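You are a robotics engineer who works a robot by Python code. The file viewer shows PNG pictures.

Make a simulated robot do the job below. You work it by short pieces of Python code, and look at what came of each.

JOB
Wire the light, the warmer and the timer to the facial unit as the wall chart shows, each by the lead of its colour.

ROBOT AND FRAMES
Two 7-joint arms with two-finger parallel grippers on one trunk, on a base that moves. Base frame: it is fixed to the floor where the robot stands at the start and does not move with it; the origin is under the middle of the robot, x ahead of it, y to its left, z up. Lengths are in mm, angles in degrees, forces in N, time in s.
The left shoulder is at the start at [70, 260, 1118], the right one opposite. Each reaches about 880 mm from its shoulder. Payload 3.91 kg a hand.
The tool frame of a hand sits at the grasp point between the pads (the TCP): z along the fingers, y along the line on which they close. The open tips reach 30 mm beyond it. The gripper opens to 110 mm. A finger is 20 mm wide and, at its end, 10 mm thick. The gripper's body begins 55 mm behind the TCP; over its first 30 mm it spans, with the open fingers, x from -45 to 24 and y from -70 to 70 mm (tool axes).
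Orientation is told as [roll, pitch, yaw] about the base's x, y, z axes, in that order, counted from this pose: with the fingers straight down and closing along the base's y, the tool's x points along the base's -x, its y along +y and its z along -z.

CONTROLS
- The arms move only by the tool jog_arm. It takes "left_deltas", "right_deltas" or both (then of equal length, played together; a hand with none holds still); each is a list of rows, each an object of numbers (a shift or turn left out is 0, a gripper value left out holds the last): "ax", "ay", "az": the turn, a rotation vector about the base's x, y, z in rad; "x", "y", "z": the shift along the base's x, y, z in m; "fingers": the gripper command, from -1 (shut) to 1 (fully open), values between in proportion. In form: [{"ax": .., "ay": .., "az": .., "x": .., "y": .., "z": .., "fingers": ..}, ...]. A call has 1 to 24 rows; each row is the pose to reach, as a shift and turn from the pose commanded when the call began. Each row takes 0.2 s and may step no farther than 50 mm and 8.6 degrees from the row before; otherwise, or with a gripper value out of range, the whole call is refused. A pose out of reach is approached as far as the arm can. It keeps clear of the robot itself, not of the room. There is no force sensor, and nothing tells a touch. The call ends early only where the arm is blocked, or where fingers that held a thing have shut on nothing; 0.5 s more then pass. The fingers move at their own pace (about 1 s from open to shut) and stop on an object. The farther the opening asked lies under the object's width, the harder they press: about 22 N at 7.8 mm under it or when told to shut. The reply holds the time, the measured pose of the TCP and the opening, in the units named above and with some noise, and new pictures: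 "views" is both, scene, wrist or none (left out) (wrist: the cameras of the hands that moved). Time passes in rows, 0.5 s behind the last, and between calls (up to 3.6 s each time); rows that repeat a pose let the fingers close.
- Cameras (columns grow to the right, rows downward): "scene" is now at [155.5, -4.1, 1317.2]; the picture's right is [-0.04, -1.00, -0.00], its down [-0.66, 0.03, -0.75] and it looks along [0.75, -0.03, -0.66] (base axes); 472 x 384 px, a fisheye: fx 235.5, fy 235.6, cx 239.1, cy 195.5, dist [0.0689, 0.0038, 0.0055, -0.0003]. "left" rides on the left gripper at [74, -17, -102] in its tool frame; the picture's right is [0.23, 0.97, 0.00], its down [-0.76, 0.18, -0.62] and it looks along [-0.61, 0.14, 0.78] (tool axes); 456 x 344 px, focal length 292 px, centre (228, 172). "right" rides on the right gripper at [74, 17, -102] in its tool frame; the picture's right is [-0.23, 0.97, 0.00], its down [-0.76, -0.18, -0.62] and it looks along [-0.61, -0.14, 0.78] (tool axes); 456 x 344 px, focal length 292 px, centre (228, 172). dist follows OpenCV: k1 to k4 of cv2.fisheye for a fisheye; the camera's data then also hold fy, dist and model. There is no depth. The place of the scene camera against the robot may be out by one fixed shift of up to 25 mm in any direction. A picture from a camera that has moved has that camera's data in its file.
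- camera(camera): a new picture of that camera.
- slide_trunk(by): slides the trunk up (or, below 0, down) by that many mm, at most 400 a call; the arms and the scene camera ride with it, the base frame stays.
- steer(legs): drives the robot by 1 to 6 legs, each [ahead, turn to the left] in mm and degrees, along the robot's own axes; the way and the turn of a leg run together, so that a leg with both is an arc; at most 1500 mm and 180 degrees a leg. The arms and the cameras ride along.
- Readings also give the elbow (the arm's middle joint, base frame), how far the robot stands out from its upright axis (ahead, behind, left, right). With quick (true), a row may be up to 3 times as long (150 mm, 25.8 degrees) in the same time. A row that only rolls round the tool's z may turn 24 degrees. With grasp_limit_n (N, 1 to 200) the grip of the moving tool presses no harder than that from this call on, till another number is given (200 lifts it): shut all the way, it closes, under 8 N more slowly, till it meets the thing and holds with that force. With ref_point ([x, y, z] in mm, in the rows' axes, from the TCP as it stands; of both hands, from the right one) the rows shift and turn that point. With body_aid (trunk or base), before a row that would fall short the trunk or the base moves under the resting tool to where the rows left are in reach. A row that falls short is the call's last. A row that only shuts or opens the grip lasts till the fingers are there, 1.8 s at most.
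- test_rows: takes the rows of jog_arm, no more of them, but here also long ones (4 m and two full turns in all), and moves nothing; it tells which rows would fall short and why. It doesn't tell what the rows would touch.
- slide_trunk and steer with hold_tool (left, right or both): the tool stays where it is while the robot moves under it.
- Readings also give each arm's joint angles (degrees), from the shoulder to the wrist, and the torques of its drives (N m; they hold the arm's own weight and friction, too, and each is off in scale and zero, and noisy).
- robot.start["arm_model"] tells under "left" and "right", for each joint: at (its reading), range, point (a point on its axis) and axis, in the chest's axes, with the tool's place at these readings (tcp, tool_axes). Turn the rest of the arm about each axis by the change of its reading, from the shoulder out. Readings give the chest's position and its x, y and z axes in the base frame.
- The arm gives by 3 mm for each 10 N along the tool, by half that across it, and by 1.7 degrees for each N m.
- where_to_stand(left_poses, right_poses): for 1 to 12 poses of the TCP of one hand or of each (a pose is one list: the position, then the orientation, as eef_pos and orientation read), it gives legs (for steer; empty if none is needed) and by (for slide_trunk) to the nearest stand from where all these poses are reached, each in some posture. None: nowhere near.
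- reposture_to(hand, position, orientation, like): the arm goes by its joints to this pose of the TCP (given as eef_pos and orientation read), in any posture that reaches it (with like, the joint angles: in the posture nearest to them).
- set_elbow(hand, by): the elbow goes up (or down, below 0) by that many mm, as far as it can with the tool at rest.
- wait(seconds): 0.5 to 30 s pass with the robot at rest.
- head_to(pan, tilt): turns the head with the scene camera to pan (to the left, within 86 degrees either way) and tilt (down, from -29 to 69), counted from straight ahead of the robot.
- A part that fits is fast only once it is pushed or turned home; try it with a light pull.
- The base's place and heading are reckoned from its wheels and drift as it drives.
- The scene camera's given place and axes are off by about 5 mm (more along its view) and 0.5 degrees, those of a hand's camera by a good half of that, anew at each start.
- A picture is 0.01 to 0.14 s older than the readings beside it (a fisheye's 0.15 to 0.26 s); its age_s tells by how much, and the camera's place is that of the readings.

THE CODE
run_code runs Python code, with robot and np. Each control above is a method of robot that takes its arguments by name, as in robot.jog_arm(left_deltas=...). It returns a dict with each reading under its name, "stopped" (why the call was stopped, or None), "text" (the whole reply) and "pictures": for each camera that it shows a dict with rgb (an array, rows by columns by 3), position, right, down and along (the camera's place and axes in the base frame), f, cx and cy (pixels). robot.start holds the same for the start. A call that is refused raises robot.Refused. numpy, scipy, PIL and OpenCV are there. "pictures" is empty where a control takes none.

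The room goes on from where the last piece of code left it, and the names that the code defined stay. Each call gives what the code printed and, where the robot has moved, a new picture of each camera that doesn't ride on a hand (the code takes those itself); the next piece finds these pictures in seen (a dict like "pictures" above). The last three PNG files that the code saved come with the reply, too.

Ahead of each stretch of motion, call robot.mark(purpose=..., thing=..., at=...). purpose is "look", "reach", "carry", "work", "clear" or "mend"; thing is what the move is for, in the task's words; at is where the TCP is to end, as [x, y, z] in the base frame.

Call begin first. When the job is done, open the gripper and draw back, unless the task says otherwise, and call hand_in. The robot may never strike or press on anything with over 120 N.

Request:
begin()

```text
The code runs in /workdir/runs/start0.
t: 0.0
left_eef_pos: [604.6, 183.4, 1078.3]
left_orientation: [0.0, 0.0, 0.0]
left_finger_gap: 110.2
left_joint angles: [125.9, 9.8, -121.4, 66.8, -83.6, 41.6, 139.4]
left_joint torques: [30.44, -0.1, 1.87, -4.43, 0.13, 0.24, -0.09]
left_elbow: [385.1, 298.1, 1324.4]
right_eef_pos: [423.2, -329.5, 1127.5]
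right_orientation: [0.1, 0.1, 0.0]
right_finger_gap: 110.0
right_joint angles: [-18.3, 146.7, 35.1, 116.0, -63.0, 47.0, 155.5]
right_joint torques: [8.93, 4.87, 4.45, -3.96, -0.06, 0.06, 0.01]
right_elbow: [193.4, -450.7, 1420.2]
trunk travel left (down, up): [-628.0, 312.0]
robot x, y, heading: [3.6, 1.6, 0.1]
stands out: [659.0, 284.0, 382.0, 533.0]
chest position: [0.0, 0.1, 1116.0]
chest axes: [[1.0, 0.0, -0.0002], [0.0, 1.0, 0.0001], [0.0002, -0.0001, 1.0]]
head pan, tilt: [-2.2, 41.5]
at 0 s; pictures: scene
```

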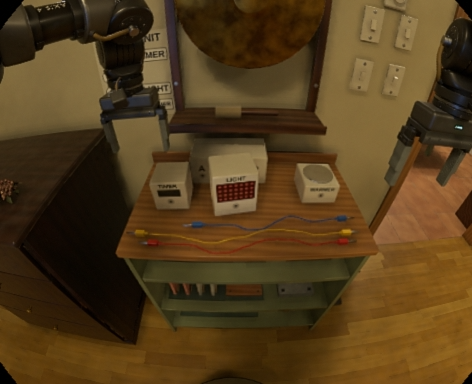

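```python
import cv2
from PIL import Image
print(robot.start.keys())
print(robot.start['text'])
print(robot.start['arm_model'])
def save(p,name,s=2,crop=None):
    im=p['rgb']
    if crop: im=im[crop[1]:crop[3],crop[0]:crop[2]]
    Image.fromarray(cv2.resize(im,None,fx=s,fy=s,interpolation=cv2.INTER_CUBIC)).save(name)
P={}
for c in ['scene','left','right']:
    r=robot.camera(camera=c); P[c]=r['pictures'][c]
    print({k:v for k,v in P[c].items() if k!='rgb'})
    save(P[c],c+'.png',3 if c=='scene' else 2)
```

```text
dict_keys(['stopped', 'text', 't', 'left_eef_pos', 'left_orientation', 'left_finger_gap', 'left_joint angles', 'left_joint torques', 'left_elbow', 'right_eef_pos', 'right_orientation', 'right_finger_gap', 'right_joint angles', 'right_joint torques', 'right_elbow', 'trunk travel left (down, up)', 'robot x, y, heading', 'stands out', 'chest position', 'chest axes', 'head pan, tilt', 'pictures', 'arm_model'])
t: 0.0
left_eef_pos: [604.6, 183.4, 1078.3]
left_orientation: [0.0, 0.0, 0.0]
left_finger_gap: 110.2
left_joint angles: [125.9, 9.8, -121.4, 66.8, -83.6, 41.6, 139.4]
left_joint torques: [30.44, -0.1, 1.87, -4.43, 0.13, 0.24, -0.09]
left_elbow: [385.1, 298.1, 1324.4]
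right_eef_pos: [423.2, -329.5, 1127.5]
right_orientation: [0.1, 0.1, 0.0]
right_finger_gap: 110.0
right_joint angles: [-18.3, 146.7, 35.1, 116.0, -63.0, 47.0, 155.5]
right_joint torques: [8.93, 4.87, 4.45, -3.96, -0.06, 0.06, 0.01]
right_elbow: [193.4, -450.7, 1420.2]
trunk travel left (down, up): [-628.0, 312.0]
robot x, y, heading: [3.6, 1.6, 0.1]
stands out: [659.0, 284.0, 382.0, 533.0]
chest position: [0.0, 0.1, 1116.0]
chest axes: [[1.0, 0.0, -0.0002], [0.0, 1.0, 0.0001], [0.0002, -0.0001, 1.0]]
head pan, tilt: [-2.2, 41.5]
{'left': {'at': [125.87, 9.81, -121.39, 66.84, -83.65, 41.55, 139.37], 'range': [[-66.0, 170.0], [-23.0, 147.0], [-147.0, 147.0], [2.0, 144.0], [-84.0, 84.0], [-115.0, 115.0], [-172.0, 172.0]], 'point': [[69.8, 187.9, 0.1], [69.8, 260.2, 0.1], [160.4, 279.6, 65.6], [385.1, 298.6, 208.1], [565.8, 149.8, 209.6], [604.8, 183.3, 151.5], [604.8, 183.3, 96.5]], 'axis': [[0.0, -1.0, 0.0001], [-0.586, 0.0001, 0.8103], [-0.7984, -0.1703, -0.5775], [0.4284, 0.5132, -0.7437], [-0.5678, -0.4874, -0.6634], [-0.6512, 0.7589, -0.0003], [-0.0003, 0.0001, 1.0]], 'slides': [False, False, False, False, False, False, False], 'tcp': [604.9, 183.3, -38.5], 'tool_axes': [[-1.0, 0.0, -0.0003], [0.0, 1.0, -0.0001], [0.0003, -0.0001, -1.0]]}, 'right': {'at': [-18.32, 146.68, 35.13, 116.01, -63.02, 47.04, 155.5], 'range': [[-66.0, 170.0], [-23.0, 147.0], [-147.0, 147.0], [2.0, 144.0], [-84.0, 84.0], [-115.0, 115.0], [-172.0, 172.0]], 'point': [[69.8, -187.7, 0.1], [69.8, -260.1, 0.1], [99.6, -322.4, 90.2], [196.3, -453.0, 301.6], [371.5, -305.6, 252.6], [423.1, -329.1, 199.8], [423.1, -329.1, 144.8]], 'axis': [[0.0, -1.0, 0.0001], [-0.9494, 0.0, 0.3142], [0.2625, -0.5493, 0.7933], [-0.4052, 0.6834, 0.6073], [0.62, -0.2827, 0.7319], [0.4149, 0.9099, 0.0001], [0.0002, 0.0, -1.0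]], 'slides': [False, False, False, False, False, False, False], 'tcp': [423.1, -329.1, 9.8], 'tool_axes': [[-1.0, 0.0003, -0.0002], [0.0003, 1.0, 0.0], [0.0002, 0.0, -1.0]]}}
{'position': array([ 155.5,   -4.1, 1317.2]), 'right': array([-3.770e-02, -9.993e-01, -1.000e-04]), 'down': array([-0.6621,  0.0251, -0.749 ]), 'along': array([ 0.7485, -0.0282, -0.6626]), 'f': 235.5, 'cx': 239.1, 'cy': 195.5, 'fy': 235.6, 'dist': array([ 0.0689,  0.0038,  0.0055, -0.0003]), 'model': 'fisheye', 'age_s': 0.169}
{'position': array([ 532.9,  166.3, 1182.1]), 'right': array([-2.266e-01,  9.740e-01,  1.000e-04]), 'down': array([0.7609, 0.1769, 0.6244]), 'along': array([ 0.6081,  0.1415, -0.7812]), 'f': 292.2, 'cx': 228.0, 'cy': 172.0, 'age_s': 0.038}
{'position': array([ 349.4, -311.8, 1230.5]), 'right': array([2.258e-01, 9.742e-01, 4.000e-04]), 'down': array([ 0.762 , -0.1768,  0.623 ]), 'along': array([ 0.607 , -0.1404, -0.7822]), 'f': 292.2, 'cx': 228.0, 'cy': 172.0, 'age_s': 0.043}
at 0 s; pictures: scene.png, left.png, right.png
```

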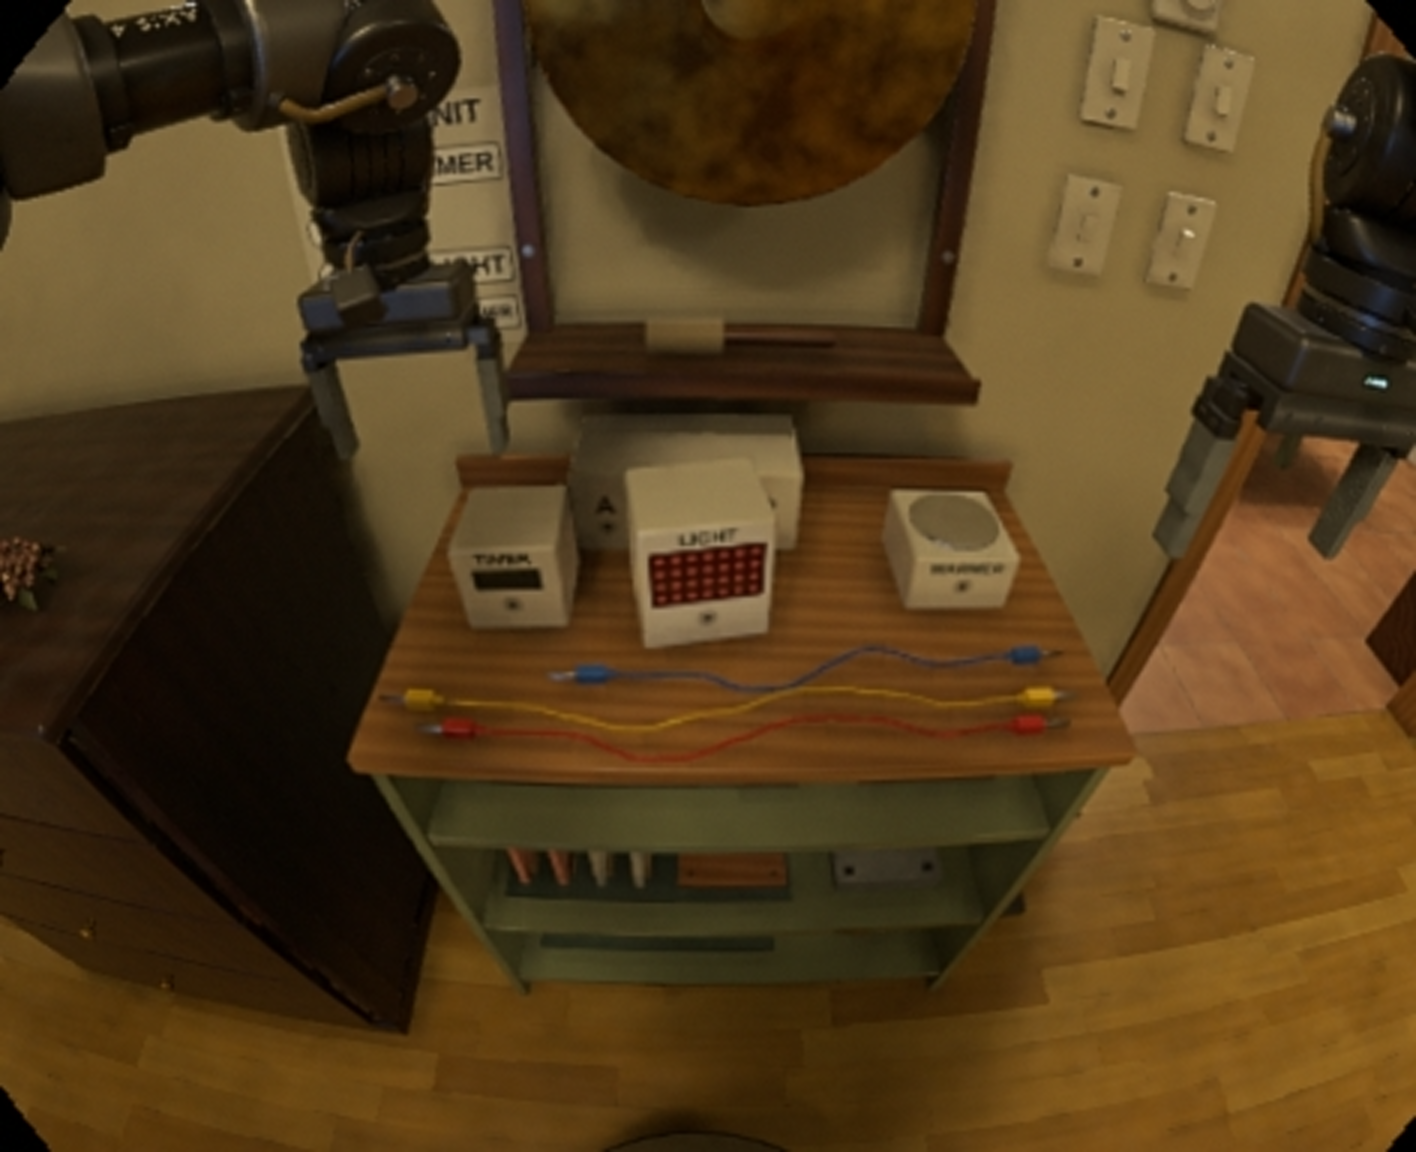

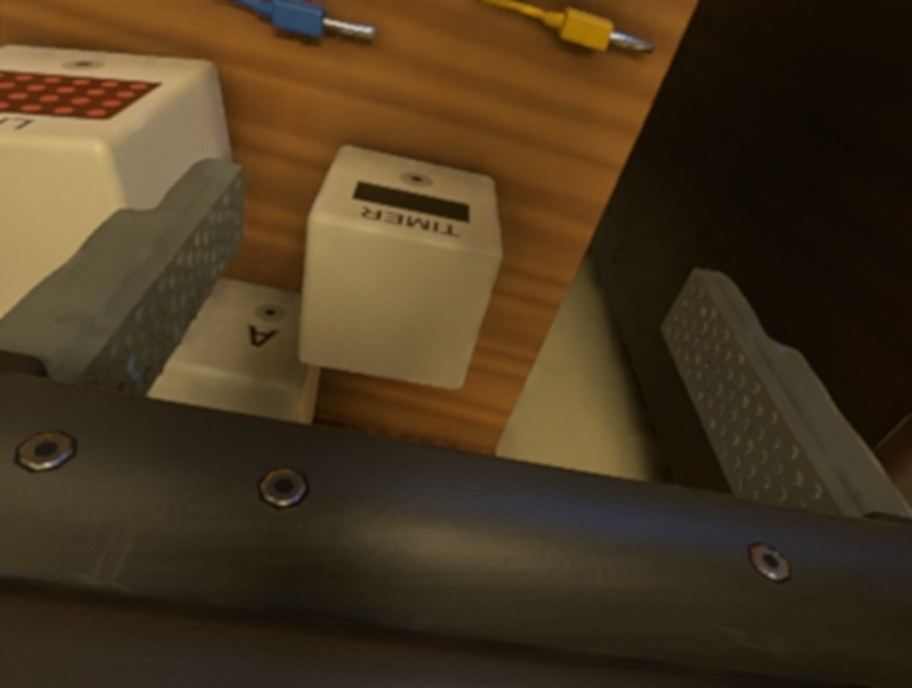

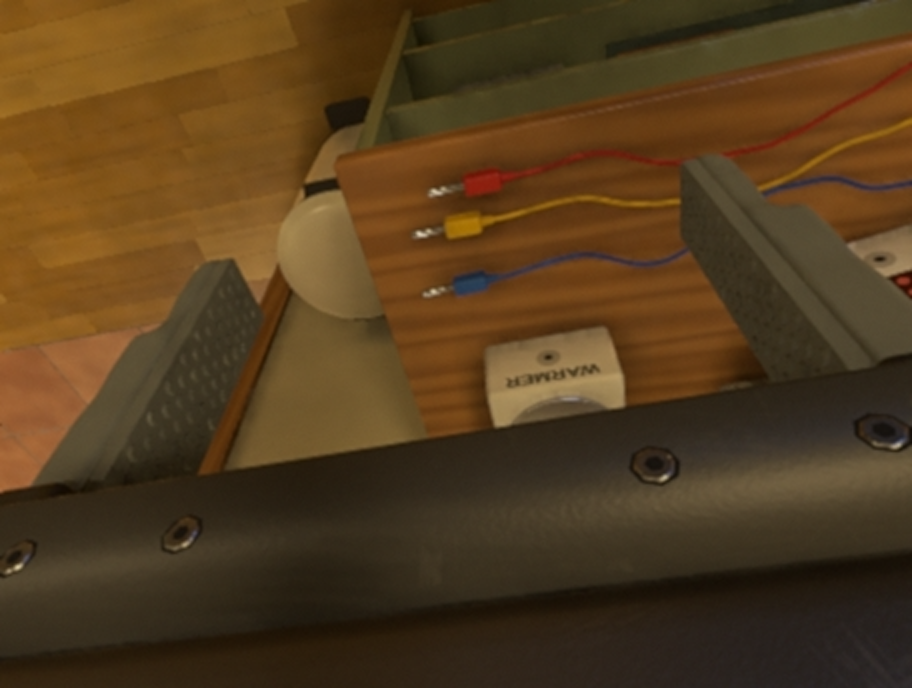

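```python
from scipy.spatial.transform import Rotation as Rot
from scipy.optimize import least_squares
np.set_printoptions(precision=1,suppress=True,linewidth=160)
def ray(p,u,v):
    if p.get('model')=='fisheye':
        K=np.array([[p['f'],0,p['cx']],[0,p['fy'],p['cy']],[0,0,1.]])
        x,y=cv2.fisheye.undistortPoints(np.array([[[u,v]]],float),K,np.array(p['dist'],float))[0,0]
    else:
        x,y=(u-p['cx'])/p['f'],(v-p['cy'])/p['f']
    d=x*p['right']+y*p['down']+p['along']
    return np.array(p['position'],float),d/np.linalg.norm(d)
def proj(p,X):
    X=np.atleast_2d(np.array(X,float))-p['position']
    c=np.stack([X@p['right'],X@p['down'],X@p['along']],1)
    if p.get('model')=='fisheye':
        r=np.hypot(c[:,0],c[:,1]); th=np.arctan2(r,c[:,2]); k=p['dist']
        td=th*(1+k[0]*th**2+k[1]*th**4+k[2]*th**6+k[3]*th**8)
        o=np.stack([p['f']*td*c[:,0]/r+p['cx'],p['fy']*td*c[:,1]/r+p['cy']],1)
    else:
        o=np.stack([p['f']*c[:,0]/c[:,2]+p['cx'],p['f']*c[:,1]/c[:,2]+p['cy']],1)
    return o[0] if len(o)==1 else o
def onplane(p,u,v,val,ax=2):
    o,d=ray(p,u,v); return o+d*(val-o[ax])/d[ax]
def tri(obs):
    A=np.zeros((3,3));b=np.zeros(3);R=[]
    for p,u,v in obs:
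        o,d=ray(p,u,v);M=np.eye(3)-np.outer(d,d);A+=M;b+=M@o;R.append((o,M))
    X=np.linalg.solve(A,b)
    return X,np.array([np.linalg.norm(M@(X-o)) for o,M in R])
def un(u,v,s,c=(0,0)): return ((u+.5)/s-.5+c[0],(v+.5)/s-.5+c[1])
S,L,R_=P['scene'],P['left'],P['right']
print('timer sock',tri([(S,*un(513,604,3)),(L,*un(416,179,2))]))
print('light sock',tri([(S,*un(707,618,3)),(L,*un(83,64,2)),(R_,*un(881,259,2))]))
print('A sock',tri([(S,*un(607,527,3)),(L,*un(270,312,2))]))
print('warm sock',tri([(S,*un(962,586,3)),(R_,*un(548,357,2))]))
print('blue L',tri([(S,*un(592,675,3)),(L,*un(297,18,2))]))
print('yel L',tri([(S,*un(419,699,3)),(L,*un(586,29,2))]))
print('blue R',tri([(S,*un(1025,656,3)),(R_,*un(470,283,2))]))
print('yel R',tri([(S,*un(1039,696,3)),(R_,*un(463,225,2))]))
print('red R',tri([(S,*un(1029,724,3)),(R_,*un(483,183,2))]))
print('corner R',tri([(S,*un(1133,755,3)),(R_,*un(337,158,2))]))
save(S,'a.png',6,(110,120,390,270))
```

```text
timer sock (array([673.4, 178.7, 846.4]), array([4.7, 4.7]))
light sock (array([666.8, -21.4, 816.3]), array([10.9,  4.6,  7.6]))
A sock (array([790. ,  95. , 851.3]), array([1.7, 1.7]))
warm sock (array([ 726.2, -305.4,  798.3]), array([5.3, 5.3]))
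blue L (array([611.1,  96.9, 808.7]), array([4.9, 4.9]))
yel L (array([578.9, 260.6, 810.6]), array([7.8, 7.8]))
blue R (array([ 645. , -364.8,  766.4]), array([4., 4.]))
yel R (array([ 582.4, -357.1,  772.2]), array([4.4, 4.4]))
red R (array([ 548.4, -332.9,  772. ]), array([3.8, 3.8]))
corner R (array([ 506.3, -445.5,  759.1]), array([4.8, 4.8]))
at 0 s; pictures: a.png
```

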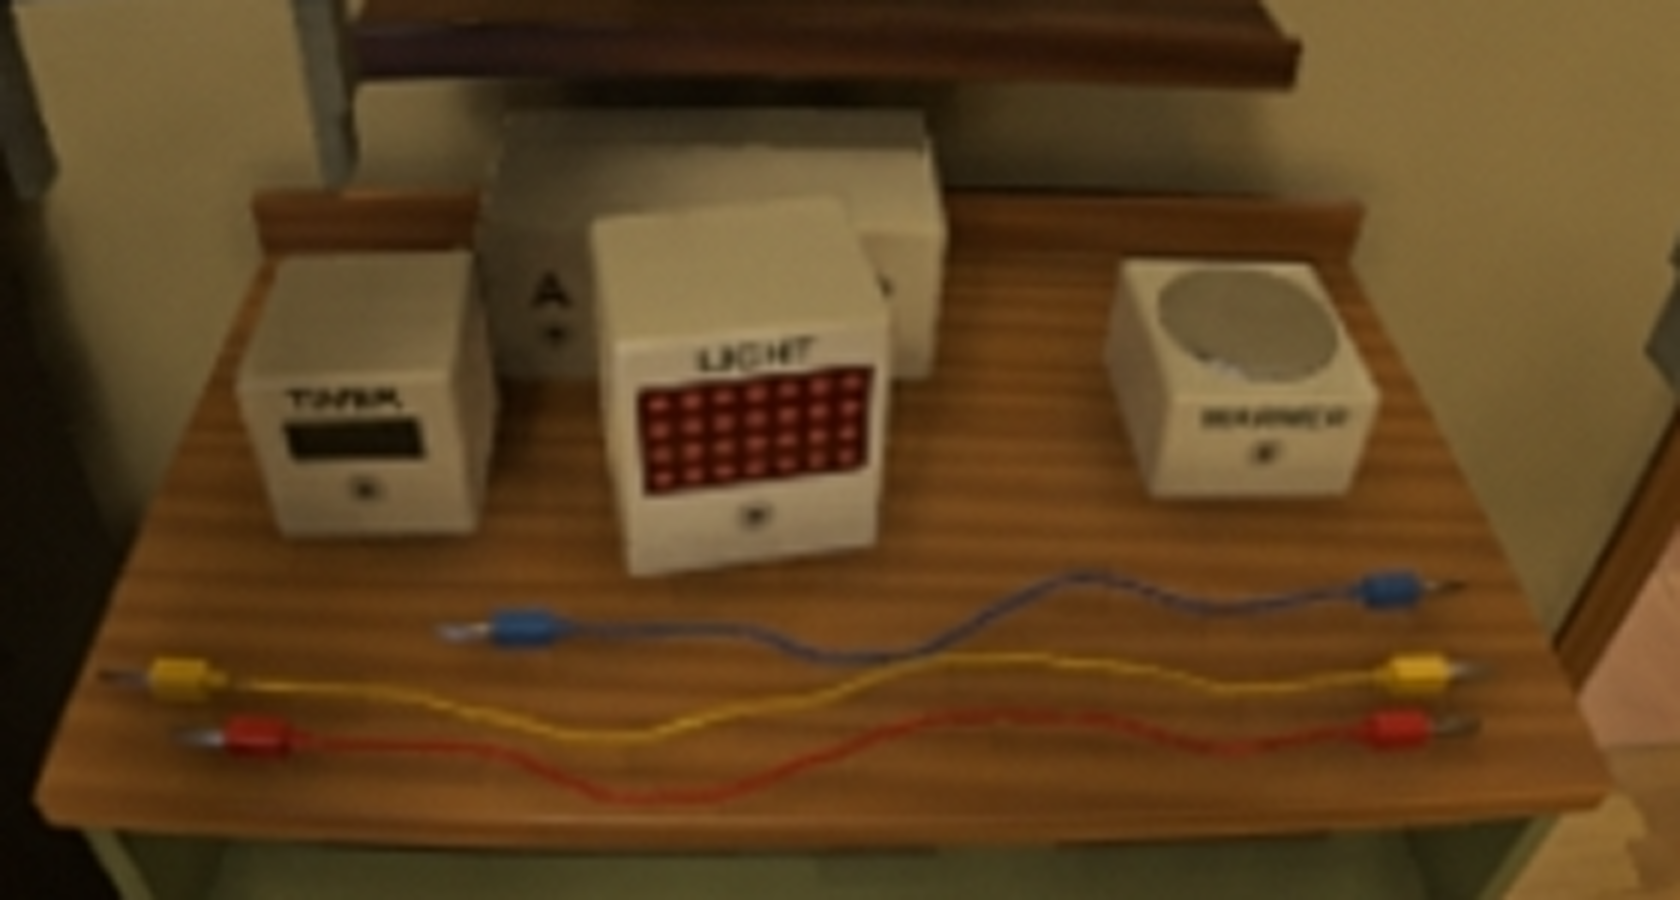

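```python
def adj(p,dt,dr=(0,0,0)):
    q=dict(p);q['position']=p['position']+np.array(dt);M=Rot.from_rotvec(dr).as_matrix()
    for k in('right','down','along'):q[k]=M@p[k]
    return q
obs={'timer':[('S',513,604),('L',416,179)],'light':[('S',707,618),('L',83,64),('R',881,259)],'A':[('S',607,527),('L',270,312)],'warm':[('S',962,586),('R',548,357)],
'bL':[('S',592,675),('L',297,18)],'yL':[('S',419,699),('L',586,29)],'bR':[('S',1025,656),('R',470,283)],'yR':[('S',1039,696),('R',463,225)],'rR':[('S',1029,724),('R',483,183)],'cR':[('S',1133,750),('R',337,158)]}
names=list(obs)
def cams(x): return {'S':adj(S,x[0:3],x[3:6]),'L':adj(L,x[6:9],x[9:12]),'R':adj(R_,x[12:15],x[15:18])}
def res(x):
    C=cams(x);r=[]
    X=dict(zip(names,x[18:].reshape(-1,3)))
    for n in names:
        for c,u,v in obs[n]:
            r+=list((proj(C[c],X[n])-un(u,v,3 if c=='S' else 2))/0.6)
    r+=list(x[0:3]/15)+list(x[3:6]/0.007)+list(x[6:9]/2)+list(x[9:12]/0.004)+list(x[12:15]/2)+list(x[15:18]/0.004)
    zs=np.array([X[n][2] for n in('bL','yL','bR','yR','rR')]);r+=list((zs-zs.mean())/0.5)
    # finger tips
    for Xf,uv in [((604.6,183.4+60,1048.3),(346,452)),((604.6,183.4-60,1048.3),(499,447)),((423.2,-329.5+60,1097.5),(1170,546)),((423.2,-329.5-60,1097.5),(1323,547))]:
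        r+=list((proj(C['S'],Xf)-un(*uv,3))/1.5)
    return np.array(r)
x0=np.r_[np.zeros(18),np.concatenate([tri([({'S':S,'L':L,'R':R_}[c],*un(u,v,3 if c=='S' else 2)) for c,u,v in obs[n]])[0] for n in names])]
s=least_squares(res,x0,x_scale='jac');print(s.cost);x=s.x
print(x[:3],np.degrees(x[3:6]),x[6:9],np.degrees(x[9:12]),x[12:15],np.degrees(x[15:18]))
for n,X in zip(names,x[18:].reshape(-1,3)):print(n,X)
print(s.fun[-8:])
S1=cams(x)['S'];sdt=x[:3];sdr=x[3:6]
```

```text
10.480005028731899
[  7.5 -10.3 -13.2] [-0.6  0.3  0. ] [ 0.4 -1.3 -0.8] [-0.1 -0.  -0.1] [ 1.3  1.1 -0.8] [ 0.1 -0.1  0.1]
timer [689.7 173.2 814.6]
light [664.3 -27.3 815.7]
A [819.3  83.9 815.5]
warm [ 707.7 -304.7  813.9]
bL [618.9  86.2 785.9]
yL [585.6 256.7 786. ]
bR [ 629.4 -361.1  785.9]
yR [ 572.6 -355.1  786. ]
rR [ 540.1 -331.7  786. ]
cR [ 497.7 -438.6  780.6]
[ 1.2  1.   0.6  0.3 -0.5 -0.4 -1.  -0.4]
at 0 s; pictures: none, as the robot has not moved
```

```python
c=(110,120)
def g(u,v,z=779,ax=2): return onplane(S1,*un(u,v,6,c),z,ax)
for n,pts in {'timer':[(280,533),(474,531),(498,395)],'light':[(629,574),(876,543)],'warmer':[(1152,495),(1347,494),(1106,362)],'unit':[(500,378),(931,378)],'table':[(35,800),(1612,785),(275,252),(1352,262)]}.items():
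    print(n,[g(*p) for p in pts])
print('timer top',g(240,378,689,0),g(452,372,689,0))
print('light top',g(604,345,660,0),g(888,315,672,0))
print('warm top',g(1170,400,707,0),g(1378,395,707,0))
print('unit top',g(946,232,819,0),g(478,232,819,0))
for z in (880,885,890): print('timer back',z,g(285,256,z),g(472,252,z))
for z in (915,920,925): print('light back',z,g(592,220,z),g(838,198,z))
print('unit back',g(925,112,890),g(508,112,890))
for n,pts in {'bL':[(437,633),(492,629),(553,627)],'yL':[(100,678),(151,679),(208,679)],'rL':[(180,739),(226,737),(287,737)],'bR':[(1467,584),(1420,589),(1364,592)],'yR':[(1487,670),(1447,673),(1390,675)],'rR':[(1480,726),(1428,728),(1368,730)]}.items():
    print(n,[g(*p,786) for p in pts])
print('shelf',[onplane(S1,*un(u,v,3),xx,0) for u,v,xx in [(530,330,950),(945,340,950)]])
for z in (940,960,980): print([onplane(S1,*un(u,v,3),z) for u,v in [(508,374),(979,383)]])
```

```text
timer [array([694.5, 228.5, 779. ]), array([694.4, 121.1, 779. ]), array([808.3, 120.7, 779. ])]
light [array([661.5,  37. , 779. ]), array([680.6, -91.4, 779. ])]
warmer [array([ 712.6, -248.4,  779. ]), array([ 709.6, -365.2,  779. ]), array([ 831.8, -247.8,  779. ])]
unit [array([824.4, 121.3, 779. ]), array([ 817.8, -136.8,  779. ])]
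table [array([517.5, 314. , 779. ]), array([ 499.4, -440.2,  779. ]), array([970.6, 297.6, 779. ]), array([ 945.2, -455.2,  779. ])]
timer top [689.  222.3 890.2] [689.  116.2 890.7]
light top [660.   39.2 926.9] [672.  -87.2 932.3]
warm top [ 707.  -242.8  851.8] [ 707.  -360.4  854. ]
unit top [ 819.  -137.2  881.7] [819.  121.  886.2]
timer back 880 [810.8 230.6 880. ] [808.5 123.7 880. ]
timer back 885 [803.1 227.7 885. ] [800.9 122.  885. ]
timer back 890 [795.5 224.8 890. ] [793.3 120.4 890. ]
light back 915 [782.4  53.4 915. ] [800.7 -74.6 915. ]
light back 920 [774.5  52.6 920. ] [792.5 -73.8 920. ]
light back 925 [766.5  51.7 925. ] [784.3 -73.  925. ]
unit back [ 944.5 -140.2  890. ] [951.7 119.5 890. ]
bL [array([616.6, 129.5, 786. ]), array([619. , 102.3, 786. ]), array([619.9,  72.3, 786. ])]
yL [array([586.5, 298.1, 786. ]), array([586.4, 270.5, 786. ]), array([586.9, 240.5, 786. ])]
rL [array([550.2, 245.7, 786. ]), array([551.9, 222.9, 786. ]), array([552.5, 192.9, 786. ])]
bR [array([ 630.3, -407.2,  786. ]), array([ 628.4, -377.8,  786. ]), array([ 628.1, -344.6,  786. ])]
yR [array([ 571.1, -394.7,  786. ]), array([ 570.9, -371.3,  786. ]), array([ 571.9, -339.5,  786. ])]
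rR [array([ 536.7, -376.6,  786. ]), array([ 537.9, -348.1,  786. ]), array([ 539.3, -316.2,  786. ])]
shelf [array([ 950. ,  172.2, 1007.2]), array([ 950. , -321.4,  995.5])]
[array([977.3, 214.3, 940. ]), array([ 950.3, -378. ,  940. ])]
[array([932.5, 201.7, 960. ]), array([ 907.1, -358. ,  960. ])]
[array([887.8, 189.1, 980. ]), array([ 863.8, -338. ,  980. ])]
at 0 s; pictures: none, as the robot has not moved
```

```python
def avg(c,n=6):
    ps=[robot.camera(camera=c)['pictures'][c] for _ in range(n)]
    p=dict(ps[-1]);p['rgb']=np.mean([q['rgb'] for q in ps],0).round().astype(np.uint8)
    for k in('position','right','down','along'):p[k]=np.mean([q[k] for q in ps],0)
    return p
def save(p,name,s=2,crop=None,gam=0.8,pts=None,lines=None,flip=False):
    im=p['rgb'];c=(0,0)
    if crop: im=im[crop[1]:crop[3],crop[0]:crop[2]];c=crop[:2]
    im=(255*(im/255.)**gam).astype(np.uint8)
    im=cv2.resize(im,None,fx=s,fy=s,interpolation=cv2.INTER_CUBIC)
    f=lambda X:tuple(int(round(a)) for a in (proj(p,X)-c+.5)*s-.5)
    if pts is not None:
        for X in pts: cv2.drawMarker(im,f(X),(0,255,0),cv2.MARKER_CROSS,9,1)
    if lines is not None:
        for a,b in lines: cv2.line(im,f(a),f(b),(0,255,255),1,cv2.LINE_AA)
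    if flip: im=im[::-1,::-1]
    Image.fromarray(im).save(name)
S0=avg('scene');L0=avg('left');R0=avg('right')
print(robot.camera(camera='left')['text'])
save(S0,'a.png',8,(80,10,200,130))
save(L0,'b.png',4,(0,0,360,240))
save(R0,'c.png',4,(150,0,456,230))
```

```text
taken
at 0 s; pictures: a.png, b.png, c.png
```

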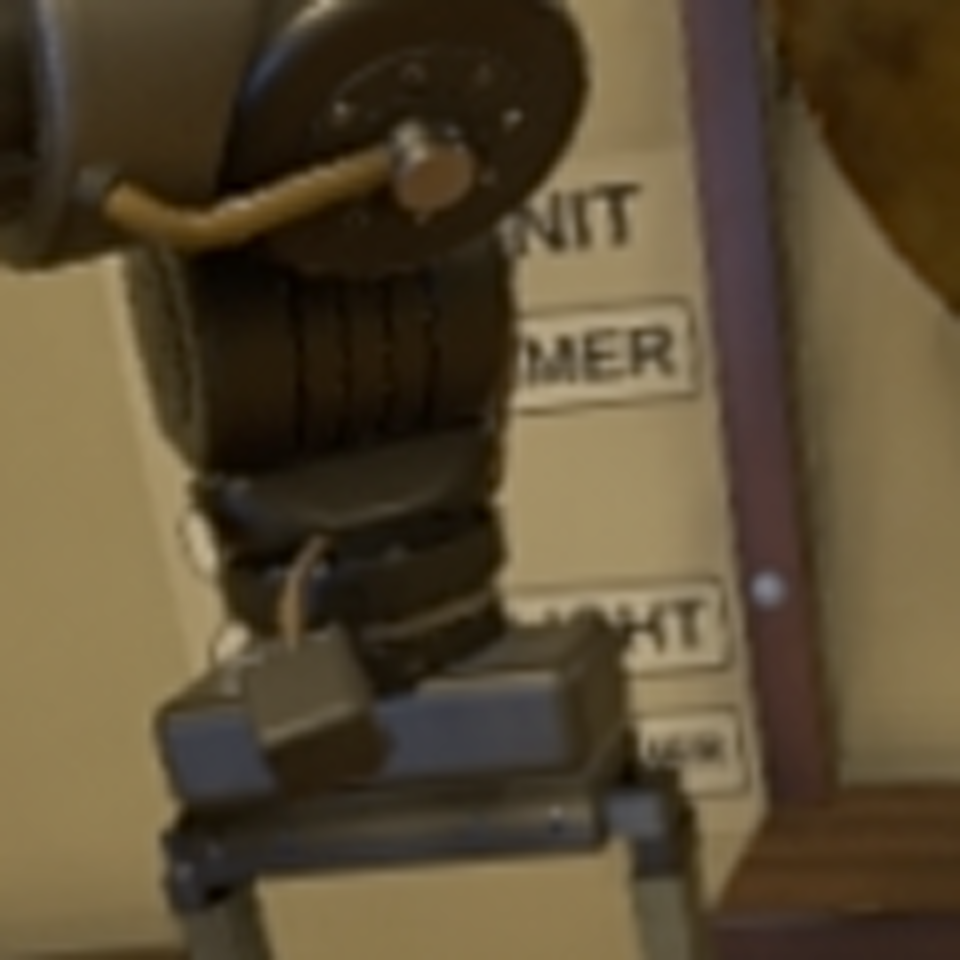

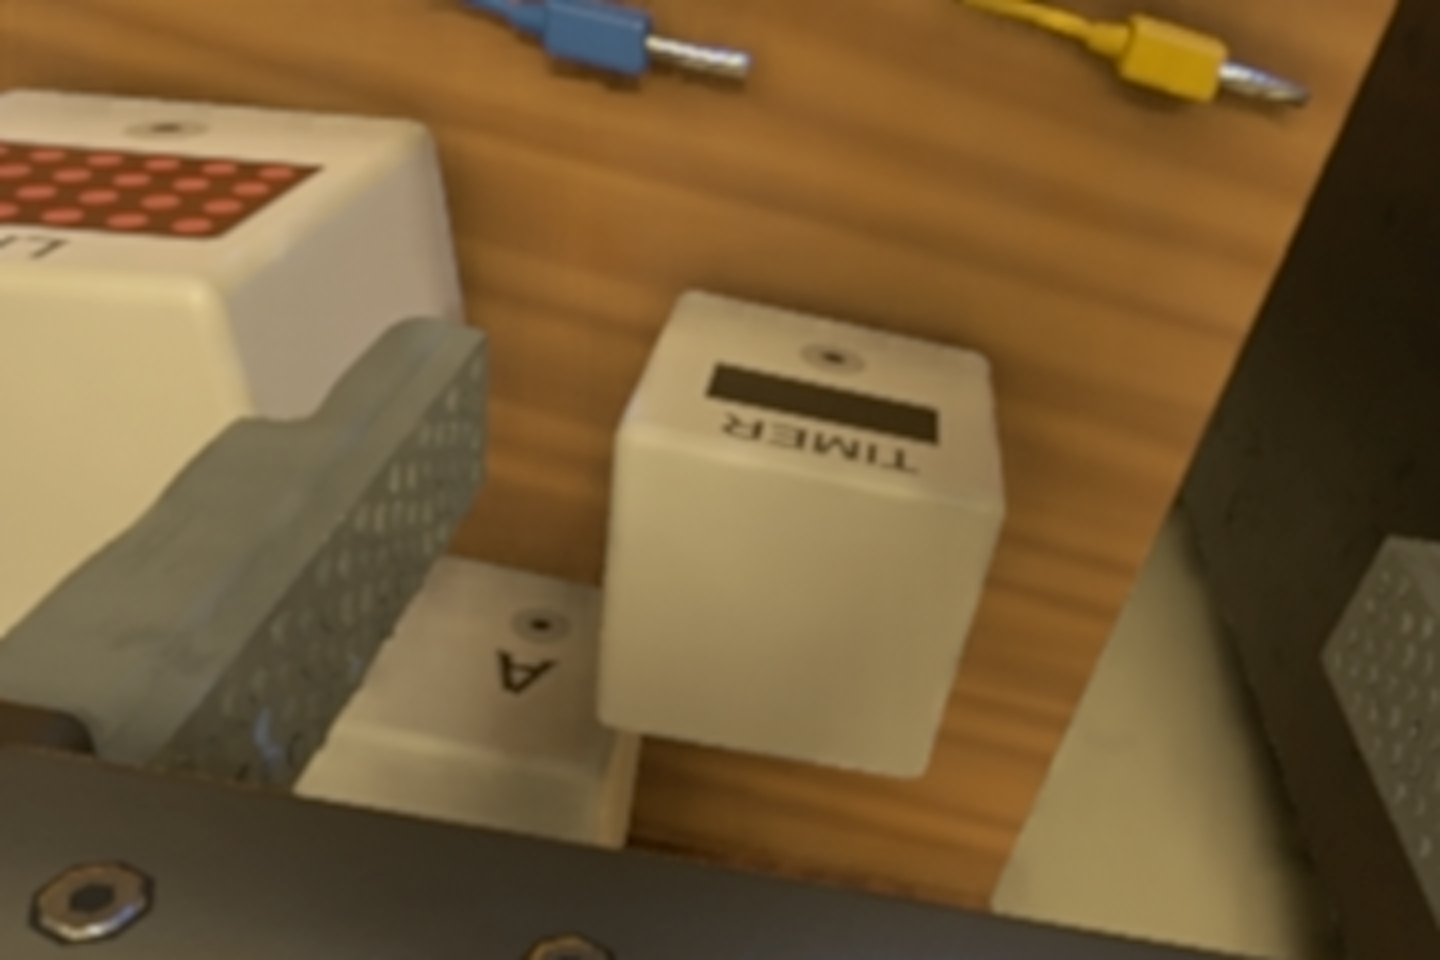

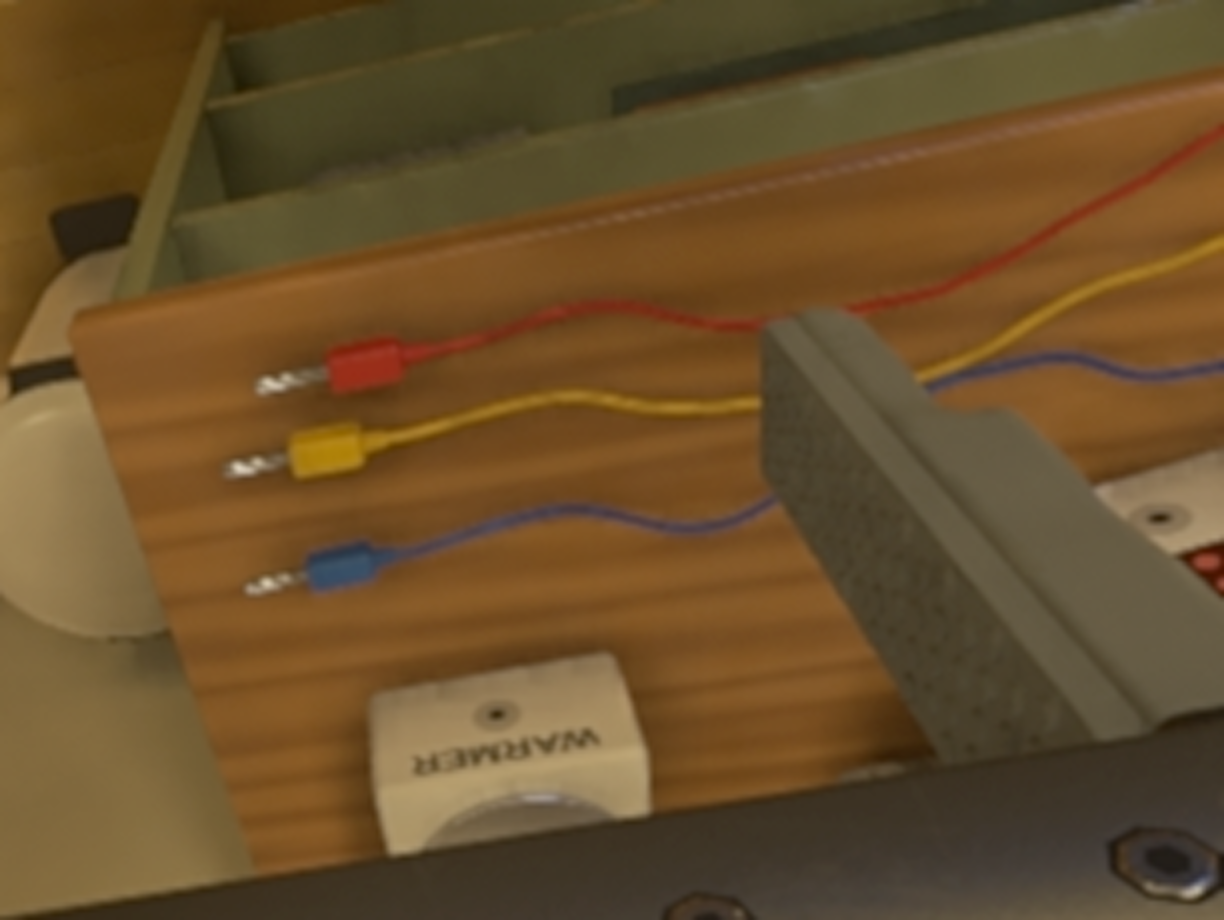

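```python
AM=robot.start['arm_model']
R0t=np.diag([-1.,1,-1])
def ori(r,p,y): return Rot.from_euler('xyz',[r,p,y],degrees=True).as_matrix()@R0t
def rpy(M): return Rot.from_matrix(M@R0t.T).as_euler('xyz',degrees=True)
def fk(h,q,chest=(0,0,1116.),allp=False):
    m=AM[h];M=np.eye(3);t=np.zeros(3);ps=[]
    for i in range(7):
        a=np.array(m['axis'][i]);a=a/np.linalg.norm(a);p=np.array(m['point'][i])
        ps.append(M@p+t+chest)
        Ri=Rot.from_rotvec(a*np.radians(q[i]-m['at'][i])).as_matrix()
        t=t+M@(p-Ri@p);M=M@Ri
    X=M@np.array(m['tcp'])+t+chest;T=M@np.array(m['tool_axes']).T
    return (X,T,ps) if allp else (X,T)
def ik(h,X,T,q0,chest=(0,0,1116.),w=0.02,mar=2):
    rg=np.array(AM[h]['range']);lo=rg[:,0]+mar;hi=rg[:,1]-mar;q0=np.array(q0,float)
    def r(q):
        x,t=fk(h,q,chest);return np.r_[x-X,Rot.from_matrix(t@T.T).as_rotvec()*300,(q-q0)*w]
    s=least_squares(r,np.clip(q0,lo+.01,hi-.01),bounds=(lo,hi),max_nfev=60)
    return s.x,np.linalg.norm(s.fun[:6])
ST=dict(robot.start)
qL=np.array(ST['left_joint angles']);qR=np.array(ST['right_joint angles'])
for h,q in(('left',qL),('right',qR)):
    for n,X,o in [('Lplug',(586,245,805),(0,-30,90)),('Lplug',(619,76,805),(0,-30,90)),('Rplug',(572,-345,805),(0,-30,-90)),('timer',(665,173,835),(0,-30,0)),('A',(795,84,835),(0,-30,0)),('D',(795,-100,835),(0,-30,0)),('warm',(680,-305,835),(0,-30,0)),('light',(720,-20,915),(0,0,98)),('light',(720,-20,915),(0,0,-82))]:
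        qq=q.copy();X0,T0=fk(h,q);rv=Rot.from_matrix(ori(*o)@T0.T).as_rotvec()
        for s_ in (.33,.66,1): qq,e=ik(h,X0+(np.array(X)-X0)*s_,Rot.from_rotvec(rv*s_).as_matrix()@T0,qq)
        print(h,n,o,qq,round(e,1),fk(h,qq,allp=True)[2][3])
print(ori(0,-30,0))
```

```text
left Lplug (0, -30, 90) [ 76.2  -3.9 -24.5   4.  -73.1 -97.  170. ] 79.6 [ 442.3  221.4 1053.9]
left Lplug (0, -30, 90) [  67.5  -18.1  -16.2   20.9  -58.3 -113.   170. ] 19.1 [ 411.   134.5 1006.9]
left Rplug (0, -30, -90) [ 80.6 -21.  -96.1  49.  -44.4   4.1  71.1] 93.1 [ 406.9   95.8 1057. ]
left timer (0, -30, 0) [ 101.7   18.6 -121.9   89.1  -51.9  -16.7  159.7] 0.0 [ 432.5  356.  1174.5]
left A (0, -30, 0) [  91.5  -11.3 -136.9   26.6  -44.7   18.   147.5] 0.0 [ 437.2  165.4 1103.2]
left D (0, -30, 0) [ 71.  -21.  -35.7  22.3 -19.4 -60.9  57.6] 47.0 [ 405.8  107.6 1026.9]
left warm (0, -30, 0) [ 64.6 -21.  -61.3  48.8 -40.6 -61.  103.7] 134.7 [386.6  99.1 982.4]
left light (0, 0, 98) [ 84.1 -21.   -0.9  10.  -17.  -92.9 136. ] 17.7 [ 424.2  124.1 1111. ]
left light (0, 0, -82) [ 103.2  -21.  -145.    29.4  -55.    54.7   73.9] 48.1 [ 413.3  108.  1170.6]
right Lplug (0, -30, 90) [-64.  145.   55.6 121.7 -16.1   4.   89.8] 374.8 [ 369.2 -456.1 1242.7]
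right Lplug (0, -30, 90) [-64.  145.   49.1 114.7 -16.8   8.7  83.7] 253.0 [ 369.3 -457.9 1239.6]
right Rplug (0, -30, -90) [-64.  145.   45.5  63.4 -82.   23.5 170. ] 285.7 [ 369.3 -459.  1238. ]
right timer (0, -30, 0) [-64.  145.   58.3 119.2 -30.1 -15.3 161. ] 366.7 [ 369.1 -455.5 1244. ]
right A (0, -30, 0) [-64.  145.   54.3 107.6 -27.7 -11.7 153.2] 347.3 [ 369.3 -456.5 1242.1]
right D (0, -30, 0) [-64.  145.   47.5 100.1 -28.8  -9.5 149.2] 225.8 [ 369.3 -458.4 1238.9]
right warm (0, -30, 0) [-64.  145.   35.1  98.  -29.4  -9.7 148.7] 50.9 [ 368.7 -462.5 1233.7]
right light (0, 0, 98) [-64.  145.   62.9 102.  -47.1  12.6  63.8] 252.9 [ 368.8 -454.5 1246.3]
right light (0, 0, -82) [-64.  145.   70.1  70.1 -77.1  33.7 170. ] 396.7 [ 368.  -453.2 1249.9]
[[-0.9  0.   0.5]
 [ 0.   1.   0. ]
 [-0.5  0.  -0.9]]
at 0 s; pictures: none, as the robot has not moved
```

```python
import time
def rod(a,t):
    K=np.array([[0,-a[2],a[1]],[a[2],0,-a[0]],[-a[1],a[0],0]]);return np.eye(3)+np.sin(t)*K+(1-np.cos(t))*K@K
AX={h:[np.array(a)/np.linalg.norm(a) for a in AM[h]['axis']] for h in AM};PT={h:np.array(AM[h]['point']) for h in AM};RG={h:np.array(AM[h]['range']) for h in AM}
def fkj(h,q,chest):
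    m=AM[h];M=np.eye(3);t=np.zeros(3);ps=[];ax=[]
    for i in range(7):
        p=PT[h][i];ps.append(M@p+t+chest);ax.append(M@AX[h][i])
        Ri=rod(AX[h][i],np.radians(q[i]-m['at'][i]));t=t+M@(p-Ri@p);M=M@Ri
    return M@np.array(m['tcp'])+t+chest,M@np.array(m['tool_axes']).T,np.array(ps),np.array(ax)
def margin(h,q): return np.min(np.minimum(q-RG[h][:,0],RG[h][:,1]-q))
def ik2(h,X,T,q0,chest=(0,0,1116.),it=60,center=1.0):
    q=np.array(q0,float);lo,hi=RG[h].T;chest=np.array(chest,float)
    for k in range(it):
        x,t,ps,ax=fkj(h,q,chest)
        e=np.r_[np.array(X)-x,Rot.from_matrix(T@t.T).as_rotvec()*200]
        J=np.r_[np.cross(ax,x-ps).T,ax.T*200]
        Ji=J.T@np.linalg.inv(J@J.T+100*np.eye(6))
        g=(np.exp(-(q-lo)/12)-np.exp(-(hi-q)/12))*0.4*center*(k<it-6)
        dq=np.degrees(Ji@e+(np.eye(7)-Ji@J)@g)
        dq*=min(1,20/(np.abs(dq).max()+1e-9));q=np.clip(q+dq,lo,hi)
    return q,np.linalg.norm(e)
rs=np.random.RandomState(0)
def allik(h,X,T,chest=(0,0,1116.),n=8):
    out=[]
    for k in range(n):
        q0=rs.uniform(*RG[h].T);q0[0]=rs.uniform(20,100);q0[1]=rs.uniform(0,60);q0[3]=70
        q,e=ik2(h,X,T,q0,chest)
        if e<1 and all(np.abs(q-o).max()>30 for o in out): out.append(q)
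    return sorted(out,key=lambda q:-margin(h,q))
t0=time.time()
for ch in [(0,0,1116.),(130,-40,1116.)]:
  print('chest',ch)
  for h in('left','right'):
    for n,X,o in [('Lplug',(586,245,805),(0,-30,90)),('Lplug',(619,76,805),(0,-30,90)),('Rplug',(572,-345,805),(0,-30,-90)),('timer',(665,173,835),(0,-30,0)),('A',(795,84,835),(0,-15,0)),('D',(795,-100,835),(0,-15,0)),('warm',(680,-305,835),(0,-30,0))]:
        r=allik(h,X,ori(*o),ch)
        print(h,n,[(q.round().astype(int).tolist(),int(margin(h,q))) for q in r[:3]])
print(time.time()-t0)
```

```text
chest (0, 0, 1116.0)
left Lplug [([101, 2, -137, 75, -76, 13, -112], 7)]
left Lplug [([75, -19, -19, 6, -78, -104, -169], 2)]
left Rplug []
left timer [([93, 23, -104, 87, -63, -24, 152], 19), ([36, -3, -9, 93, -11, -100, 20], 15), ([39, 2, -25, 92, 32, -100, -7], 14)]
left A []
left D []
left warm []
right Lplug []
right Lplug [([87, -2, -104, 56, -50, 20, 65], 21)]
right Rplug []
right timer []
right A []
right D []
right warm [([91, 38, -102, 85, -58, -20, 134], 26), ([38, 0, 9, 91, -8, -98, -1], 16), ([39, 4, -5, 89, 33, -99, -28], 16)]
chest (130, -40, 1116.0)
left Lplug [([107, 11, -137, 113, -74, 2, -86], 9)]
left Lplug [([105, -13, -134, 90, -74, 19, -86], 10)]
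left Rplug []
left timer [([21, 4, -13, 122, 4, -113, 9], 1)]
left A [([46, -5, -23, 78, 23, -110, 0], 4)]
left D [([66, -20, -17, 36, -61, -89, 87], 2), ([54, -22, -26, 55, 5, -99, 29], 0)]
left warm []
right Lplug []
right Lplug [([87, 2, -102, 88, -48, -1, 85], 24)]
right Rplug [([107, 15, -138, 117, -74, 0, -85], 9)]
right timer []
right A []
right D [([96, 1, -110, 61, -68, 2, 153], 16), ([47, -12, -18, 74, -1, -107, 22], 7)]
right warm [([98, 40, -112, 118, -64, -31, 164], 8), ([22, 5, -6, 120, 12, -112, -4], 3)]
2.718635082244873
at 0 s; pictures: none, as the robot has not moved
```

```python
from scipy.spatial.transform import Slerp
from scipy.ndimage import gaussian_filter1d
CMD={h:[np.array(ST[h+'_eef_pos'],float),ori(*ST[h+'_orientation']),110.] for h in('left','right')}
def upd(r):
    ST.update({k:v for k,v in r.items() if k!='pictures'});return r
def pose(h): return np.array(ST[h+'_eef_pos'],float),ori(*ST[h+'_orientation'])
def sync(h): CMD[h][0],CMD[h][1]=pose(h)
def show(hs=('left','right')):
    print('t',ST['t'],'stopped',ST['stopped'],'chest',ST['chest position'],'base',ST['robot x, y, heading'])
    for h in hs: print(h,ST[h+'_eef_pos'],ST[h+'_orientation'],'gap',ST[h+'_finger_gap'],'q',ST[h+'_joint angles'],'tq',ST[h+'_joint torques'],'cmd',CMD[h][0])
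def dense(h,wps,step,ast,sm,start=None):
    pts=[tuple(start or CMD[h])]
    for w in wps:
        pts.append((np.array(w[0],float),pts[-1][1] if len(w)<2 or w[1] is None else w[1],pts[-1][2] if len(w)<3 or w[2] is None else w[2]))
    ts=[0]
    for a,b,w in zip(pts,pts[1:],wps):
        st=w[3] if len(w)>3 else step
        ts.append(ts[-1]+max(np.linalg.norm(b[0]-a[0])/st,np.degrees(Rot.from_matrix(b[1]@a[1].T).magnitude())/ast,abs(b[2]-a[2])/25,0.3))
    pad=2*sm;n=int(np.ceil(ts[-1]+2*pad));k=20
    t=np.clip(np.linspace(-pad,ts[-1]+pad,n*k+1),0,ts[-1])
    X=np.stack([np.interp(t,ts,[p[0][i] for p in pts]) for i in range(3)],1)
    Q=Slerp(ts,Rot.from_matrix([p[1] for p in pts]))(t).as_quat()
    for i in range(1,len(Q)):
        if Q[i]@Q[i-1]<0:Q[i]*=-1
    G=np.interp(t,ts,[p[2] for p in pts])
    if sm>0: X=gaussian_filter1d(X,sm*k,axis=0,mode='nearest');Q=gaussian_filter1d(Q,sm*k,axis=0,mode='nearest')
    out=[(X[i],Rot.from_quat(Q[i]).as_matrix(),G[i]) for i in range(k,n*k+1,k)];out[-1]=pts[-1]
    return out
def path(h,wps,step=40,ast=8,sm=0.5,start=None): return dense(h,wps,step,ast,sm,start)
def torows(h,ps):
    rows=[]
    for X,T,g in ps:
        d=(X-CMD[h][0])/1000;a=Rot.from_matrix(T@CMD[h][1].T).as_rotvec()
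        rows.append(dict(x=float(d[0]),y=float(d[1]),z=float(d[2]),ax=float(a[0]),ay=float(a[1]),az=float(a[2]),fingers=float(np.clip(g/55-1,-1,1))))
    return rows
def run(left=None,right=None,**kw):
    D={h:list(p) for h,p in(('left',left),('right',right)) if p};n=max(map(len,D.values()))
    for h in D: D[h]+=[D[h][-1]]*(n-len(D[h]))
    for i in range(0,n,24):
        r=upd(robot.jog_arm(**{h+'_deltas':torows(h,D[h][i:i+24]) for h in D},**kw))
        for h in D: CMD[h]=list(D[h][i:i+24][-1])
        if r['stopped']:
            print(r['text'])
            for h in D: sync(h)
            break
    show(D);return r
def test(left=None,right=None):
    D={h:list(p) for h,p in(('left',left),('right',right)) if p};n=max(map(len,D.values()))
    for h in D: D[h]+=[D[h][-1]]*(n-len(D[h]))
    idx=np.unique(np.linspace(0,n-1,min(n,24)).round().astype(int))
    r=robot.test_rows(**{h+'_deltas':torows(h,[D[h][i] for i in idx]) for h in D});print(r['text']);return r
def preview(h,X,T,name):
    q=np.array(ST[h+'_joint angles'])
    for x_,t_,_ in path(h,[(X,T)]): q,e=ik2(h,x_,t_,q,it=8,center=0.1)
    x_,t_,ps,_=fkj(h,q,np.array([0,0,1116.]));print(q,e,ps[3])
    im=S0['rgb'].copy();ch=[ps[1],ps[3],ps[5],x_]
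    for a,b in zip(ch,ch[1:]):
        for s_ in np.linspace(0,1,8):
            c=a+(b-a)*s_;u=proj(S1,c);cv2.circle(im,tuple(int(v) for v in u),int(250*50/np.linalg.norm(c-S1['position'])),(0,255,0),1)
    return im
ims=[preview('left',(580,170,890),ori(0,-30,90),''),preview('left',(590,190,930),ori(0,-30,0),''),preview('left',(590,130,930),ori(0,-40,0),'')]
Image.fromarray(np.hstack(ims)).save('a.png')
test(left=path('left',[((590,130,930),ori(0,-40,0))]))
```

```text
[  97.2   -5.9 -102.6   75.3  -84.   -16.9  172. ] 346.4076304303371 [ 441.   191.  1156.2]
[ 113.5   25.9 -115.9  111.   -64.8  -15.4  172. ] 3.5992555701794138 [ 398.5  400.5 1244.4]
[ 102.4   19.5 -100.7  112.2  -81.3  -31.6  172. ] 38.01301416559167 [ 429.4  357.7 1189.4]
left hand would fall short: row 5, 6, 7 (row 5: joint 5, 7 at its end (1 is at the shoulder); short by 11.0 mm and 3.0 degrees; another posture of the arm reaches the last pose; with body_aid the robot looks for a place from which the rows are in reach)
at 0 s; pictures: scene, a.png
```

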